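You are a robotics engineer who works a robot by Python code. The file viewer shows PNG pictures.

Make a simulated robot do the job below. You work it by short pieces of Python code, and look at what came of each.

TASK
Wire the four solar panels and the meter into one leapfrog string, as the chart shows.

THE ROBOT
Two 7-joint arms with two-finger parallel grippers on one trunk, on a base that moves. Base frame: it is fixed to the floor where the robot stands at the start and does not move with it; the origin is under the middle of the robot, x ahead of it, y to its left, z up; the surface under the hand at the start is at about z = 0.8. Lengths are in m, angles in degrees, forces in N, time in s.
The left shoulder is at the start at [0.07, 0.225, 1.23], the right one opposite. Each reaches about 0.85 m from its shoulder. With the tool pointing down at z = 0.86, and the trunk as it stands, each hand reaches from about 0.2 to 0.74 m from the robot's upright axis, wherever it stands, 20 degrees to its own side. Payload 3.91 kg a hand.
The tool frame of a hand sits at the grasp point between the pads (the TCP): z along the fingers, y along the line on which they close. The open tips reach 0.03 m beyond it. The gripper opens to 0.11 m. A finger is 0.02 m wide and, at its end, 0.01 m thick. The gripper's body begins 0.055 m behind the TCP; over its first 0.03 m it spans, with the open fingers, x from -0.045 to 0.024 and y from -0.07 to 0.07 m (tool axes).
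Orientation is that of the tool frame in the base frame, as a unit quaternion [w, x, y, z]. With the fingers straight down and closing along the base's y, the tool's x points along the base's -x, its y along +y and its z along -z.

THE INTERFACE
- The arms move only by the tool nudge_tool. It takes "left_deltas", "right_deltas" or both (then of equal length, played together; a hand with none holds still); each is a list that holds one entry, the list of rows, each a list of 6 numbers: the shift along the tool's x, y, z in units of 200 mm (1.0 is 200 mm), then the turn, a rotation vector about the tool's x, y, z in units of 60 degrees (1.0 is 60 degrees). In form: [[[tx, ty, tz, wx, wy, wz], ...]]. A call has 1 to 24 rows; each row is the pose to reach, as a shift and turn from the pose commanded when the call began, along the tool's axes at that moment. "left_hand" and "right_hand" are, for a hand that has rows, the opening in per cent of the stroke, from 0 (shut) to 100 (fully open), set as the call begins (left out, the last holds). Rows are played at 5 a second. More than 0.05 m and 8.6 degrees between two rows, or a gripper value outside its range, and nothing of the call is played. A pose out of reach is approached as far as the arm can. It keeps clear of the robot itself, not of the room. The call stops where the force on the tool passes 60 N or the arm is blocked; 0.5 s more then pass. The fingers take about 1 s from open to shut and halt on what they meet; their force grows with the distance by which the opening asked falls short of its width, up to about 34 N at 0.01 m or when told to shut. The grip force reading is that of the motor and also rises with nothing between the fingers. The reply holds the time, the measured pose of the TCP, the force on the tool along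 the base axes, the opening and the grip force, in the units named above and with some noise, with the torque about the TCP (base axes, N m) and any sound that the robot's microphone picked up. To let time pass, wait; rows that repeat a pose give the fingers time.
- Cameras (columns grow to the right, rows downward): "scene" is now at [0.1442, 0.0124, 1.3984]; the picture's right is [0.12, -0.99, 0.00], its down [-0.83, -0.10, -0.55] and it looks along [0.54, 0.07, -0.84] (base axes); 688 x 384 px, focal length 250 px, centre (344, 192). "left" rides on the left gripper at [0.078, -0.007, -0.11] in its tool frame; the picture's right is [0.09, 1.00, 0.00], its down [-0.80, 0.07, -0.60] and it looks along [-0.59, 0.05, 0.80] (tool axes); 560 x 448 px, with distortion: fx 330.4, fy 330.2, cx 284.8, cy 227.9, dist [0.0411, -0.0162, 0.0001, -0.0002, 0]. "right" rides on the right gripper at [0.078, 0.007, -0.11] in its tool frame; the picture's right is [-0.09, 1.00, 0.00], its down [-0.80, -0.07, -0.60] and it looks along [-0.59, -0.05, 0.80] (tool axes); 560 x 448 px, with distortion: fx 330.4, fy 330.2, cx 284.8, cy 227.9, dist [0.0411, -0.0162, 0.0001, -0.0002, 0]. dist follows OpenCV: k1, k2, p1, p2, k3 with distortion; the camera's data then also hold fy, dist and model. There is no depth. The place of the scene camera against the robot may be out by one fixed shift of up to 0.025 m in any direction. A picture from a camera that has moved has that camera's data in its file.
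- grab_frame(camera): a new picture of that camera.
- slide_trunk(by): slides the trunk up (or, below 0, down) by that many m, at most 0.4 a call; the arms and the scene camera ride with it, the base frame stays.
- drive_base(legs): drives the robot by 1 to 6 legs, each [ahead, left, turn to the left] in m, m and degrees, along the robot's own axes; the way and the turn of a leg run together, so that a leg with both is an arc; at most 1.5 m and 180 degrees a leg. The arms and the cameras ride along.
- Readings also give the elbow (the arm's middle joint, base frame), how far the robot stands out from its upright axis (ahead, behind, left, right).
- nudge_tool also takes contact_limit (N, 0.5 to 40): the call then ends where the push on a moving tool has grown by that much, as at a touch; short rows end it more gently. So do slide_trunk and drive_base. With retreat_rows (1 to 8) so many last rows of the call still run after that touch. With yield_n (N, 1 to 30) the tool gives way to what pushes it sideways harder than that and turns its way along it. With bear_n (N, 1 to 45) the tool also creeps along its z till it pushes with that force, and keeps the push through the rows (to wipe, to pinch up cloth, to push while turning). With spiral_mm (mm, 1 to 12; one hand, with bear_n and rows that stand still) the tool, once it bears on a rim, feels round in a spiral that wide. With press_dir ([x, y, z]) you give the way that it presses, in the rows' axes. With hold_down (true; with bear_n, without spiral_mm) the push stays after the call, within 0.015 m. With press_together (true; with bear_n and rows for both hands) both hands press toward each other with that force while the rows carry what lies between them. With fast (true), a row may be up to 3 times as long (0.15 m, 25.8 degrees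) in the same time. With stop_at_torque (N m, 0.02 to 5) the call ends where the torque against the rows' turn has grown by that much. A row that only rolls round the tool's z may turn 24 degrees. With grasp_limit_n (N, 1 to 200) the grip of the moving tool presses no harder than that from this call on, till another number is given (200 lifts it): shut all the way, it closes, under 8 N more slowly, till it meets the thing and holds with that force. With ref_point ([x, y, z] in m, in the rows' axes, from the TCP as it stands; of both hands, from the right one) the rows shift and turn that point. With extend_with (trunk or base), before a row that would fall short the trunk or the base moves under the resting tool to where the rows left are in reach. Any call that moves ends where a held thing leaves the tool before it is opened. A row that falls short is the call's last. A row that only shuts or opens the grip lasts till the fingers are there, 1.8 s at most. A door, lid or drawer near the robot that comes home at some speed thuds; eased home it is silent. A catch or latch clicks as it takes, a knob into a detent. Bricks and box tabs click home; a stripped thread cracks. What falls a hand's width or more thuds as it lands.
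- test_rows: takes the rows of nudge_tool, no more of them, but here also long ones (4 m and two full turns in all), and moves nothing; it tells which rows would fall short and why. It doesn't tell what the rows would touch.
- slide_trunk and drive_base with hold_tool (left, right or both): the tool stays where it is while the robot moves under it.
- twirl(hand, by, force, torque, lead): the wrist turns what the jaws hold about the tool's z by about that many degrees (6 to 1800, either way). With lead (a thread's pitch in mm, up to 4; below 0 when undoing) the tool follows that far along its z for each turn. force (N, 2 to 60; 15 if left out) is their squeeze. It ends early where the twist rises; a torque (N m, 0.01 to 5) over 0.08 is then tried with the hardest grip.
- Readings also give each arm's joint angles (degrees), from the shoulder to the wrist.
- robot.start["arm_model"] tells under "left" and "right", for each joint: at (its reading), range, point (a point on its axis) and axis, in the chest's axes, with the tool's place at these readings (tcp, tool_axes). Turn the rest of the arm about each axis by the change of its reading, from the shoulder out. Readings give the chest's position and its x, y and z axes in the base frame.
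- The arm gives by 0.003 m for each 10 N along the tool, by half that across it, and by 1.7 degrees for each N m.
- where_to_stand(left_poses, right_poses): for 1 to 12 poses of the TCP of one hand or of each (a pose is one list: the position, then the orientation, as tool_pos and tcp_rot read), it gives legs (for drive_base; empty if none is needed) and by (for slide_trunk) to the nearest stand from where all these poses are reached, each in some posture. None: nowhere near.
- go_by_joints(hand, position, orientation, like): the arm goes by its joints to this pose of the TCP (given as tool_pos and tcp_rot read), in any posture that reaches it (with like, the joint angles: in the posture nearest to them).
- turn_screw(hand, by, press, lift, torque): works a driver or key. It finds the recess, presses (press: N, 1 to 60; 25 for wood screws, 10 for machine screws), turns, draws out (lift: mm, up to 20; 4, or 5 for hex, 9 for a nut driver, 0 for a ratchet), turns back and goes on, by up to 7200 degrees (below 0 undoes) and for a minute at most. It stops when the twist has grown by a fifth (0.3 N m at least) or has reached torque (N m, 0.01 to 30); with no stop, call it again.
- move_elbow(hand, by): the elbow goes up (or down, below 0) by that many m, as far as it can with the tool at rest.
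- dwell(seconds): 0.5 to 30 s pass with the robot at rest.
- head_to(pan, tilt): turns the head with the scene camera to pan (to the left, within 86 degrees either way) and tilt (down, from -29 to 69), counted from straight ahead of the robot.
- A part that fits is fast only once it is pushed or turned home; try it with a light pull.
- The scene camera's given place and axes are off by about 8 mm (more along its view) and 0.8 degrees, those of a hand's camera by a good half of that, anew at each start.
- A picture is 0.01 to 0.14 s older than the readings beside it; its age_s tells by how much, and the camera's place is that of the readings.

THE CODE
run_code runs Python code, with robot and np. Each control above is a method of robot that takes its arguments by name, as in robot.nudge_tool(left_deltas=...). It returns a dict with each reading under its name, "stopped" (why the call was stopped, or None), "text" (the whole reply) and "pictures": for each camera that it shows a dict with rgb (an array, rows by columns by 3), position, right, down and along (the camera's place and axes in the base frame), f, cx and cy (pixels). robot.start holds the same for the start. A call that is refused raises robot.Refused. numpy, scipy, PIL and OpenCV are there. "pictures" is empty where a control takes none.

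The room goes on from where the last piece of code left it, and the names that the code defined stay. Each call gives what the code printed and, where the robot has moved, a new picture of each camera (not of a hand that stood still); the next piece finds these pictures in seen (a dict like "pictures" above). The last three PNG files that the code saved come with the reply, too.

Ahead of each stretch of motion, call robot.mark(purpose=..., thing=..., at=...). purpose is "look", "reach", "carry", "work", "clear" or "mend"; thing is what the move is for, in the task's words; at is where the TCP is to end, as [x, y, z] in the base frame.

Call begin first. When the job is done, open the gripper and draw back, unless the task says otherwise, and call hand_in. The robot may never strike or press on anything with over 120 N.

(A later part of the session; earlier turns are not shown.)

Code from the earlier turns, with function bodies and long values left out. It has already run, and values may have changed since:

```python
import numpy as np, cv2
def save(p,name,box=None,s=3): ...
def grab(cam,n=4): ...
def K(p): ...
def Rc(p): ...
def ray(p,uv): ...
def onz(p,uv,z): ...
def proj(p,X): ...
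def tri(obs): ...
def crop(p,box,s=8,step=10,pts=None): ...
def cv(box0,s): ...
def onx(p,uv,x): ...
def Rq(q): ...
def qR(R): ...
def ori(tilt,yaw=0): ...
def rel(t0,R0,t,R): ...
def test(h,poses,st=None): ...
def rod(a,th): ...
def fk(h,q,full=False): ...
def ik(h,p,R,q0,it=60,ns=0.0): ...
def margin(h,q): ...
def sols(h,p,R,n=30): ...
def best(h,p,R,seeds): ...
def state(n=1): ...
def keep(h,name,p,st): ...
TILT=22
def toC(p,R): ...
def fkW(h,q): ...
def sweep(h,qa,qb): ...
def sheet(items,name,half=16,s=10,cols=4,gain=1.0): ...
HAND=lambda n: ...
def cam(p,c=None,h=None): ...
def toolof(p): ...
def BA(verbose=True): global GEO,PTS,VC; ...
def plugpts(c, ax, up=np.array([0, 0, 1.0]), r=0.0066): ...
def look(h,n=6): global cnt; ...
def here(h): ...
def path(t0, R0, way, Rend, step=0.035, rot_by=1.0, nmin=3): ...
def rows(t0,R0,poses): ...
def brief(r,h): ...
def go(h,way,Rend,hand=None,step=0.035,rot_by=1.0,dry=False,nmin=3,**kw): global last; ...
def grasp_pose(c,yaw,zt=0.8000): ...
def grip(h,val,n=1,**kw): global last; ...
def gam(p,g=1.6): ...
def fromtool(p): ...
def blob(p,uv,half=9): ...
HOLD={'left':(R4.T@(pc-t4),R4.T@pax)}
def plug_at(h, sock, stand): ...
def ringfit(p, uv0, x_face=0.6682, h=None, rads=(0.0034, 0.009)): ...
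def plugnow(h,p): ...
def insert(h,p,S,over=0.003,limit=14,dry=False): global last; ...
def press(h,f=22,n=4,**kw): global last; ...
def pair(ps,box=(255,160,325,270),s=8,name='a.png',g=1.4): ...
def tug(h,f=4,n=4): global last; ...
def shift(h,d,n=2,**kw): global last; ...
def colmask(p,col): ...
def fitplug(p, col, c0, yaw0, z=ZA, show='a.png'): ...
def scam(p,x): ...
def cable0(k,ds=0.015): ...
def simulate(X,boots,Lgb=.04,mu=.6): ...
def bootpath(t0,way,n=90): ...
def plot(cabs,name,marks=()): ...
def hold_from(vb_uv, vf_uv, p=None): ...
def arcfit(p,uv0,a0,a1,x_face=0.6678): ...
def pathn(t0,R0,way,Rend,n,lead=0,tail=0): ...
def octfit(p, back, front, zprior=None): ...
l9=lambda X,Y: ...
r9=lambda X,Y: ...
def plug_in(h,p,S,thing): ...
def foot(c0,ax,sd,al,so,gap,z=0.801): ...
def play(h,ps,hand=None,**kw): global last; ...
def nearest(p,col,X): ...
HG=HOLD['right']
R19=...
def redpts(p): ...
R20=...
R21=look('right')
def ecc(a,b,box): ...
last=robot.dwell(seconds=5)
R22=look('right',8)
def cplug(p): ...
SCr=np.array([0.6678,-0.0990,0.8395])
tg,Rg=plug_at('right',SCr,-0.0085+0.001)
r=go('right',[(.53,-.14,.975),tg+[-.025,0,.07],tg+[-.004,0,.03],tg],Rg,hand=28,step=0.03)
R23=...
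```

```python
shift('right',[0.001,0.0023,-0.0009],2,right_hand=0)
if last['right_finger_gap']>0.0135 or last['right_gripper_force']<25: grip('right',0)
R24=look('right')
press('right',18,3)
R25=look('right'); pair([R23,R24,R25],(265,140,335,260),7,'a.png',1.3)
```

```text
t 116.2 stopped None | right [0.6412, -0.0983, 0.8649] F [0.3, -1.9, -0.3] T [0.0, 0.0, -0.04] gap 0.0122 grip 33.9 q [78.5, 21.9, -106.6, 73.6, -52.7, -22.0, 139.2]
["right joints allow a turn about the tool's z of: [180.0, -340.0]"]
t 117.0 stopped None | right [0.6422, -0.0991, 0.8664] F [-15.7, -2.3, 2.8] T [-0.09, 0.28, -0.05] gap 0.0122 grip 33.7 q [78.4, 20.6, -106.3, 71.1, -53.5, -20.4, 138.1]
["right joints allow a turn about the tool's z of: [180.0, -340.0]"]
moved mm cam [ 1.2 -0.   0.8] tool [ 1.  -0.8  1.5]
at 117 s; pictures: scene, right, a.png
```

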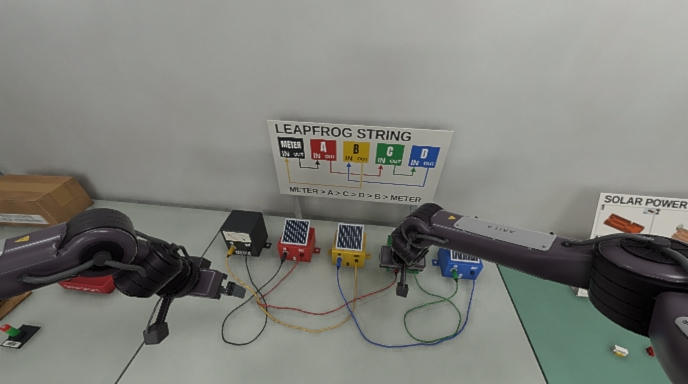

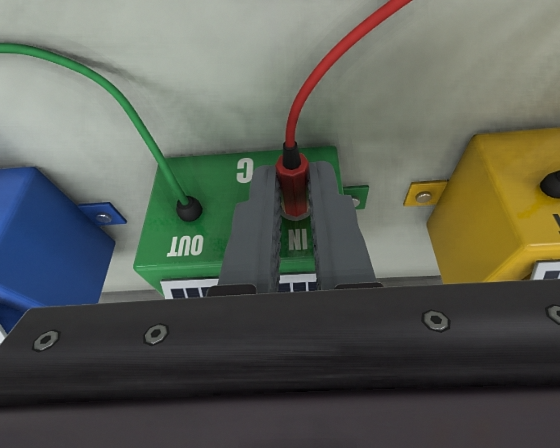

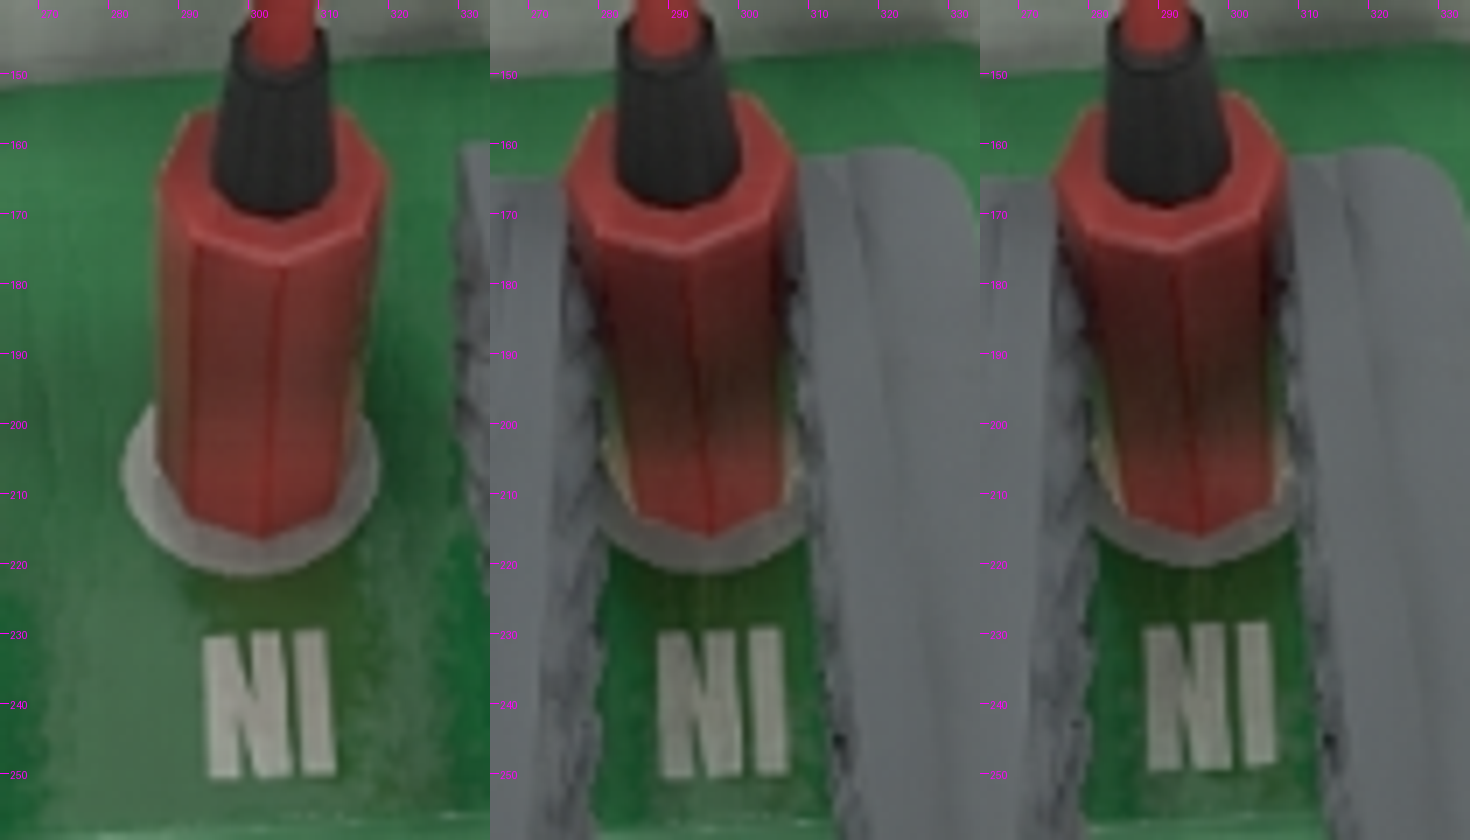

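```python
shift('right',[-0.0095,0,0.0004],3)
R26=look('right')
robot.mark(purpose="clear", thing="panel A's red plug", at=[0.45,-0.20,0.98])
grip('right',28); R27=look('right'); pair([R23,R26,R27],(265,140,335,260),7,'a.png',1.3)
```

```text
t 118.0 stopped None | right [0.6418, -0.099, 0.866] F [1.2, -1.8, 0.5] T [-0.04, 0.06, -0.02] gap 0.0122 grip 33.8 q [78.3, 21.7, -106.1, 73.2, -53.1, -22.0, 138.9]
["right joints allow a turn about the tool's z of: [180.0, -340.0]"]
t 119.0 stopped None | right [0.6412, -0.0979, 0.8677] F [-0.3, -1.0, 0.4] T [0.02, 0.02, 0.0] gap 0.0313 grip 0.1 q [78.4, 21.9, -106.1, 73.6, -52.9, -22.5, 139.0]
["right joints allow a turn about the tool's z of: [180.0, -340.0]"]
at 119 s; pictures: scene, right, a.png
```

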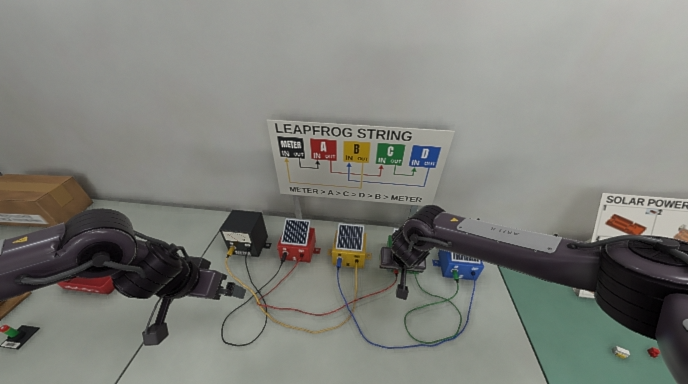

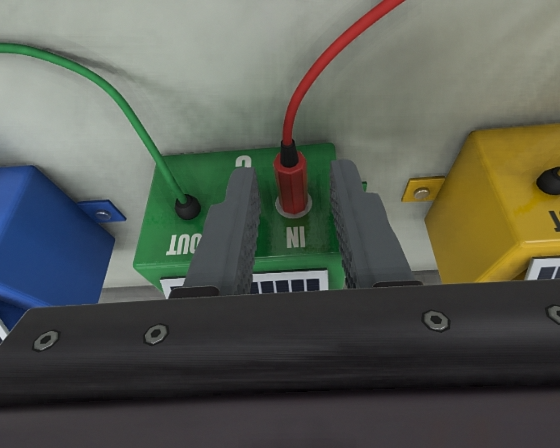

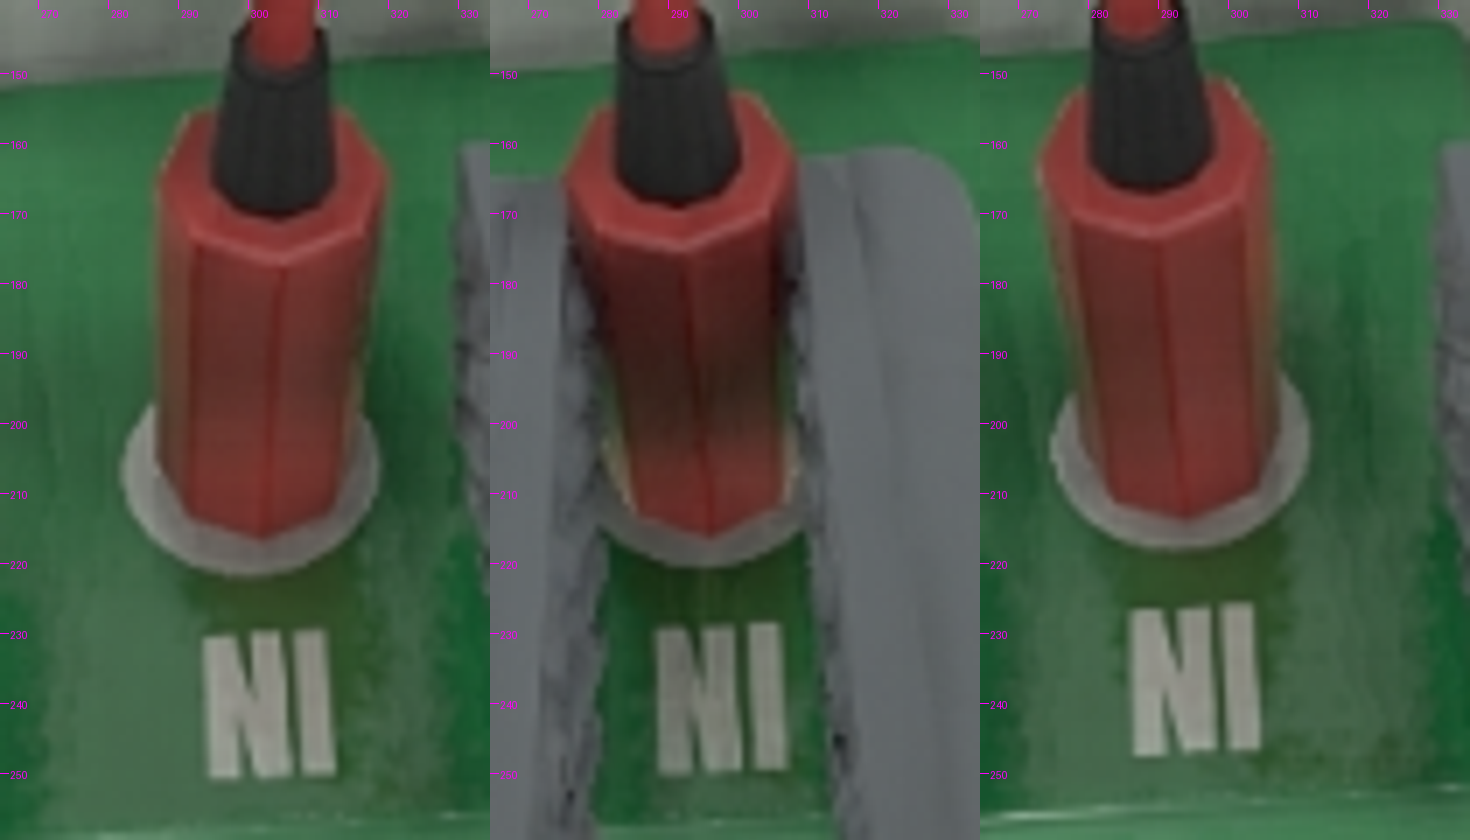

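```python
t0,R0_=here('right')
go('right',[t0+[-.012,0,.04],t0+[-.04,-.004,.065]],R0_,step=0.03)
go('right',[(.54,-.13,.965),(.46,-.20,.975)],ori(TILT),hand=100,step=0.036)
L33=look('left'); R28=look('right'); items=[]
for p,nm in ((L33,'Ms'),(L33,'As'),(L33,'Bs'),(R28,'Cs'),(R28,'Ds')):
    c=cam(p); S=arcfit(p,proj(c,PTS[nm]),10,170)[1]
    items.append((p,proj(c,S-[.017,0,0]),nm,proj(c,plugpts(S-[.015,0,0],[1,0,0])[:36])))
sheet(items,'a.png',26,9,3,1.3); save(grab('scene',4),'b.png',(190,110,520,370),4)
```

```text
t 120.2 stopped None | right [0.6009, -0.103, 0.93] F [1.0, -0.9, 0.0] T [0.01, 0.0, 0.02] gap 0.0313 grip 0.0 q [84.8, 29.3, -103.1, 91.1, -63.1, -24.6, 148.8]
["right joints allow a turn about the tool's z of: [30.0, -340.0]"]
  err mm [-0.9 -2.1 -0.7] deg [ 0.03 -0.    0.1 ]
t 122.1 stopped None | right [0.4588, -0.1982, 0.9767] F [0.3, 0.0, -0.3] T [0.01, 0.01, 0.0] gap 0.1098 grip 0.0 q [87.7, 59.0, -101.9, 129.0, -71.1, -30.2, 156.2]
["right joints allow a turn about the tool's z of: [10.0, -340.0]"]
  err mm [-1.   1.7  0.5] deg [-0.06  0.07 -0.09]
at 122 s; pictures: scene, right, a.png, b.png
```

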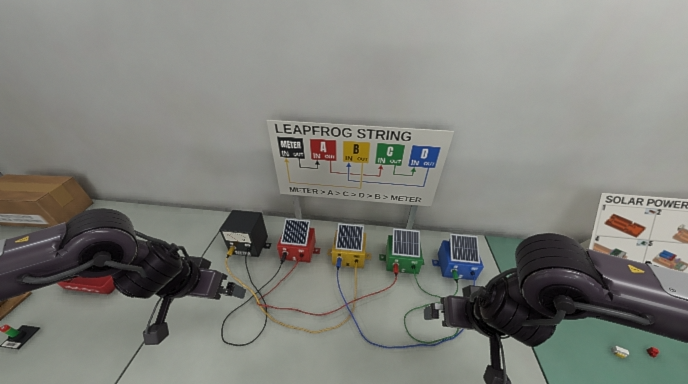

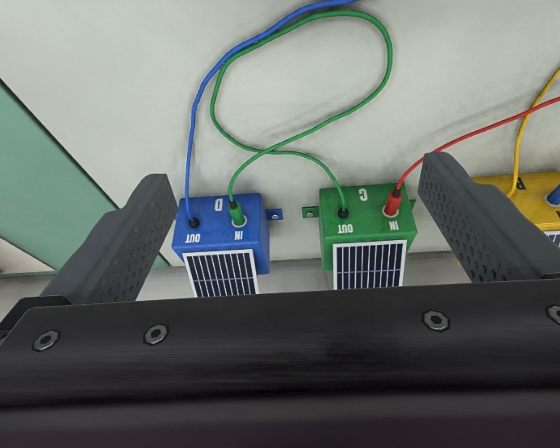

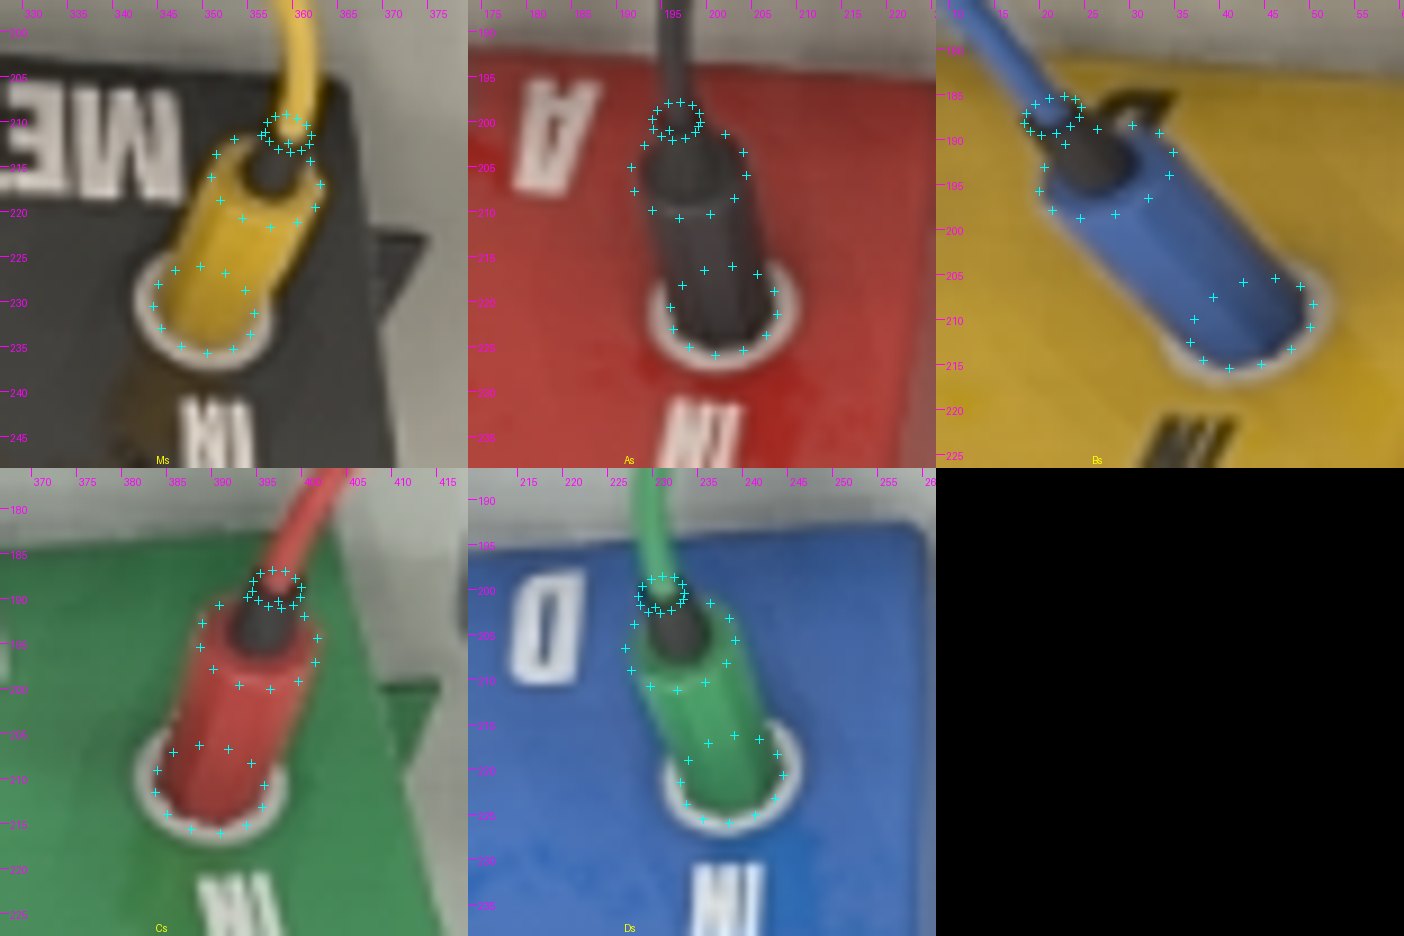

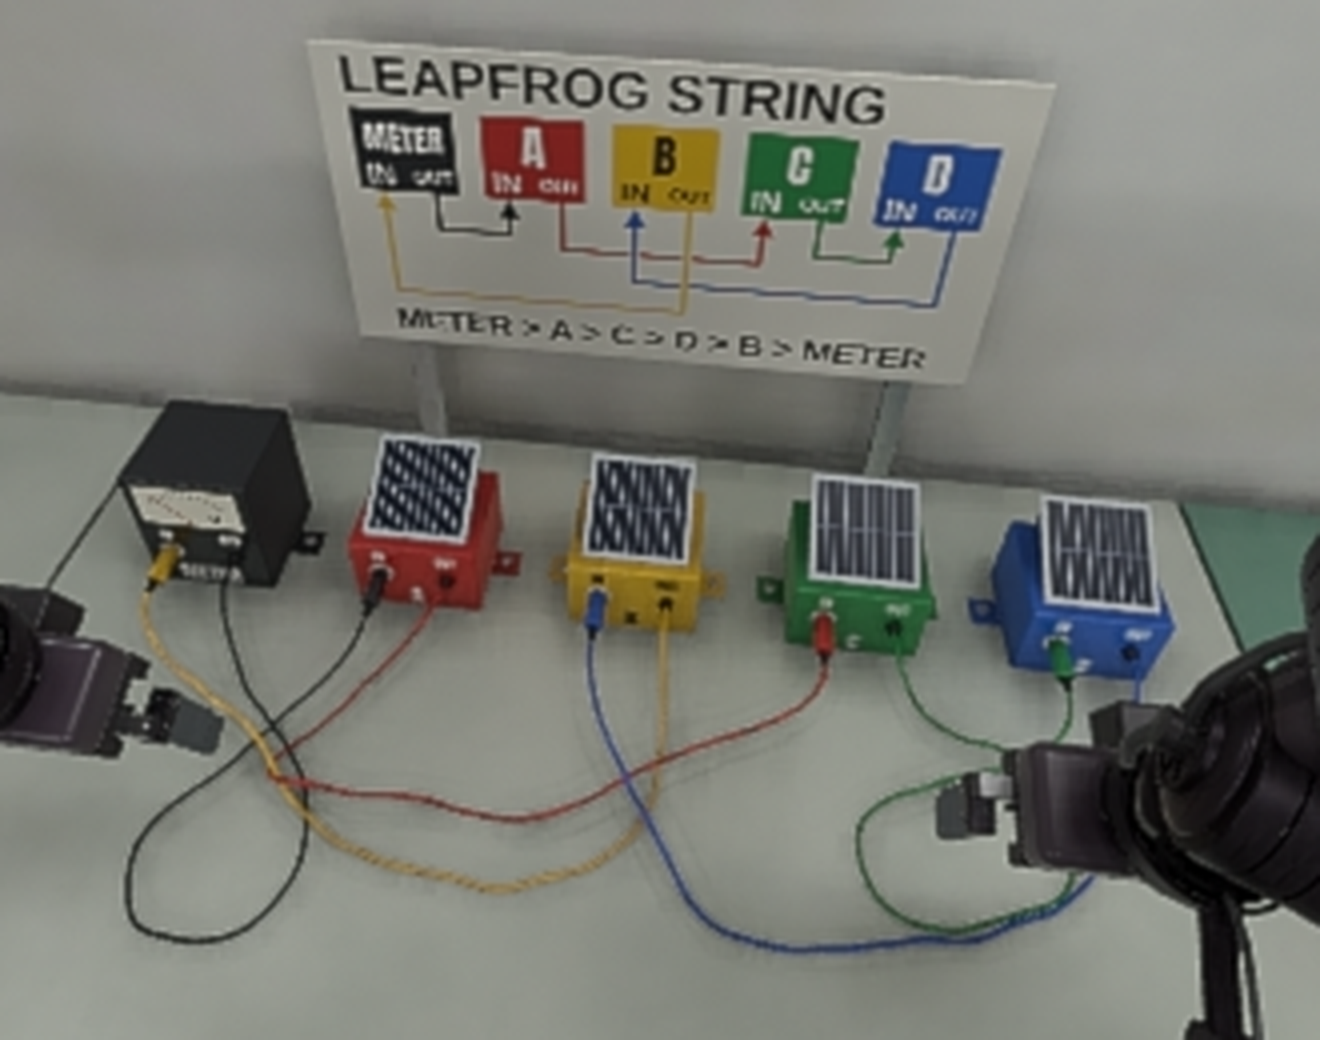

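Request:
hand_in()

```text
Handed in.
```

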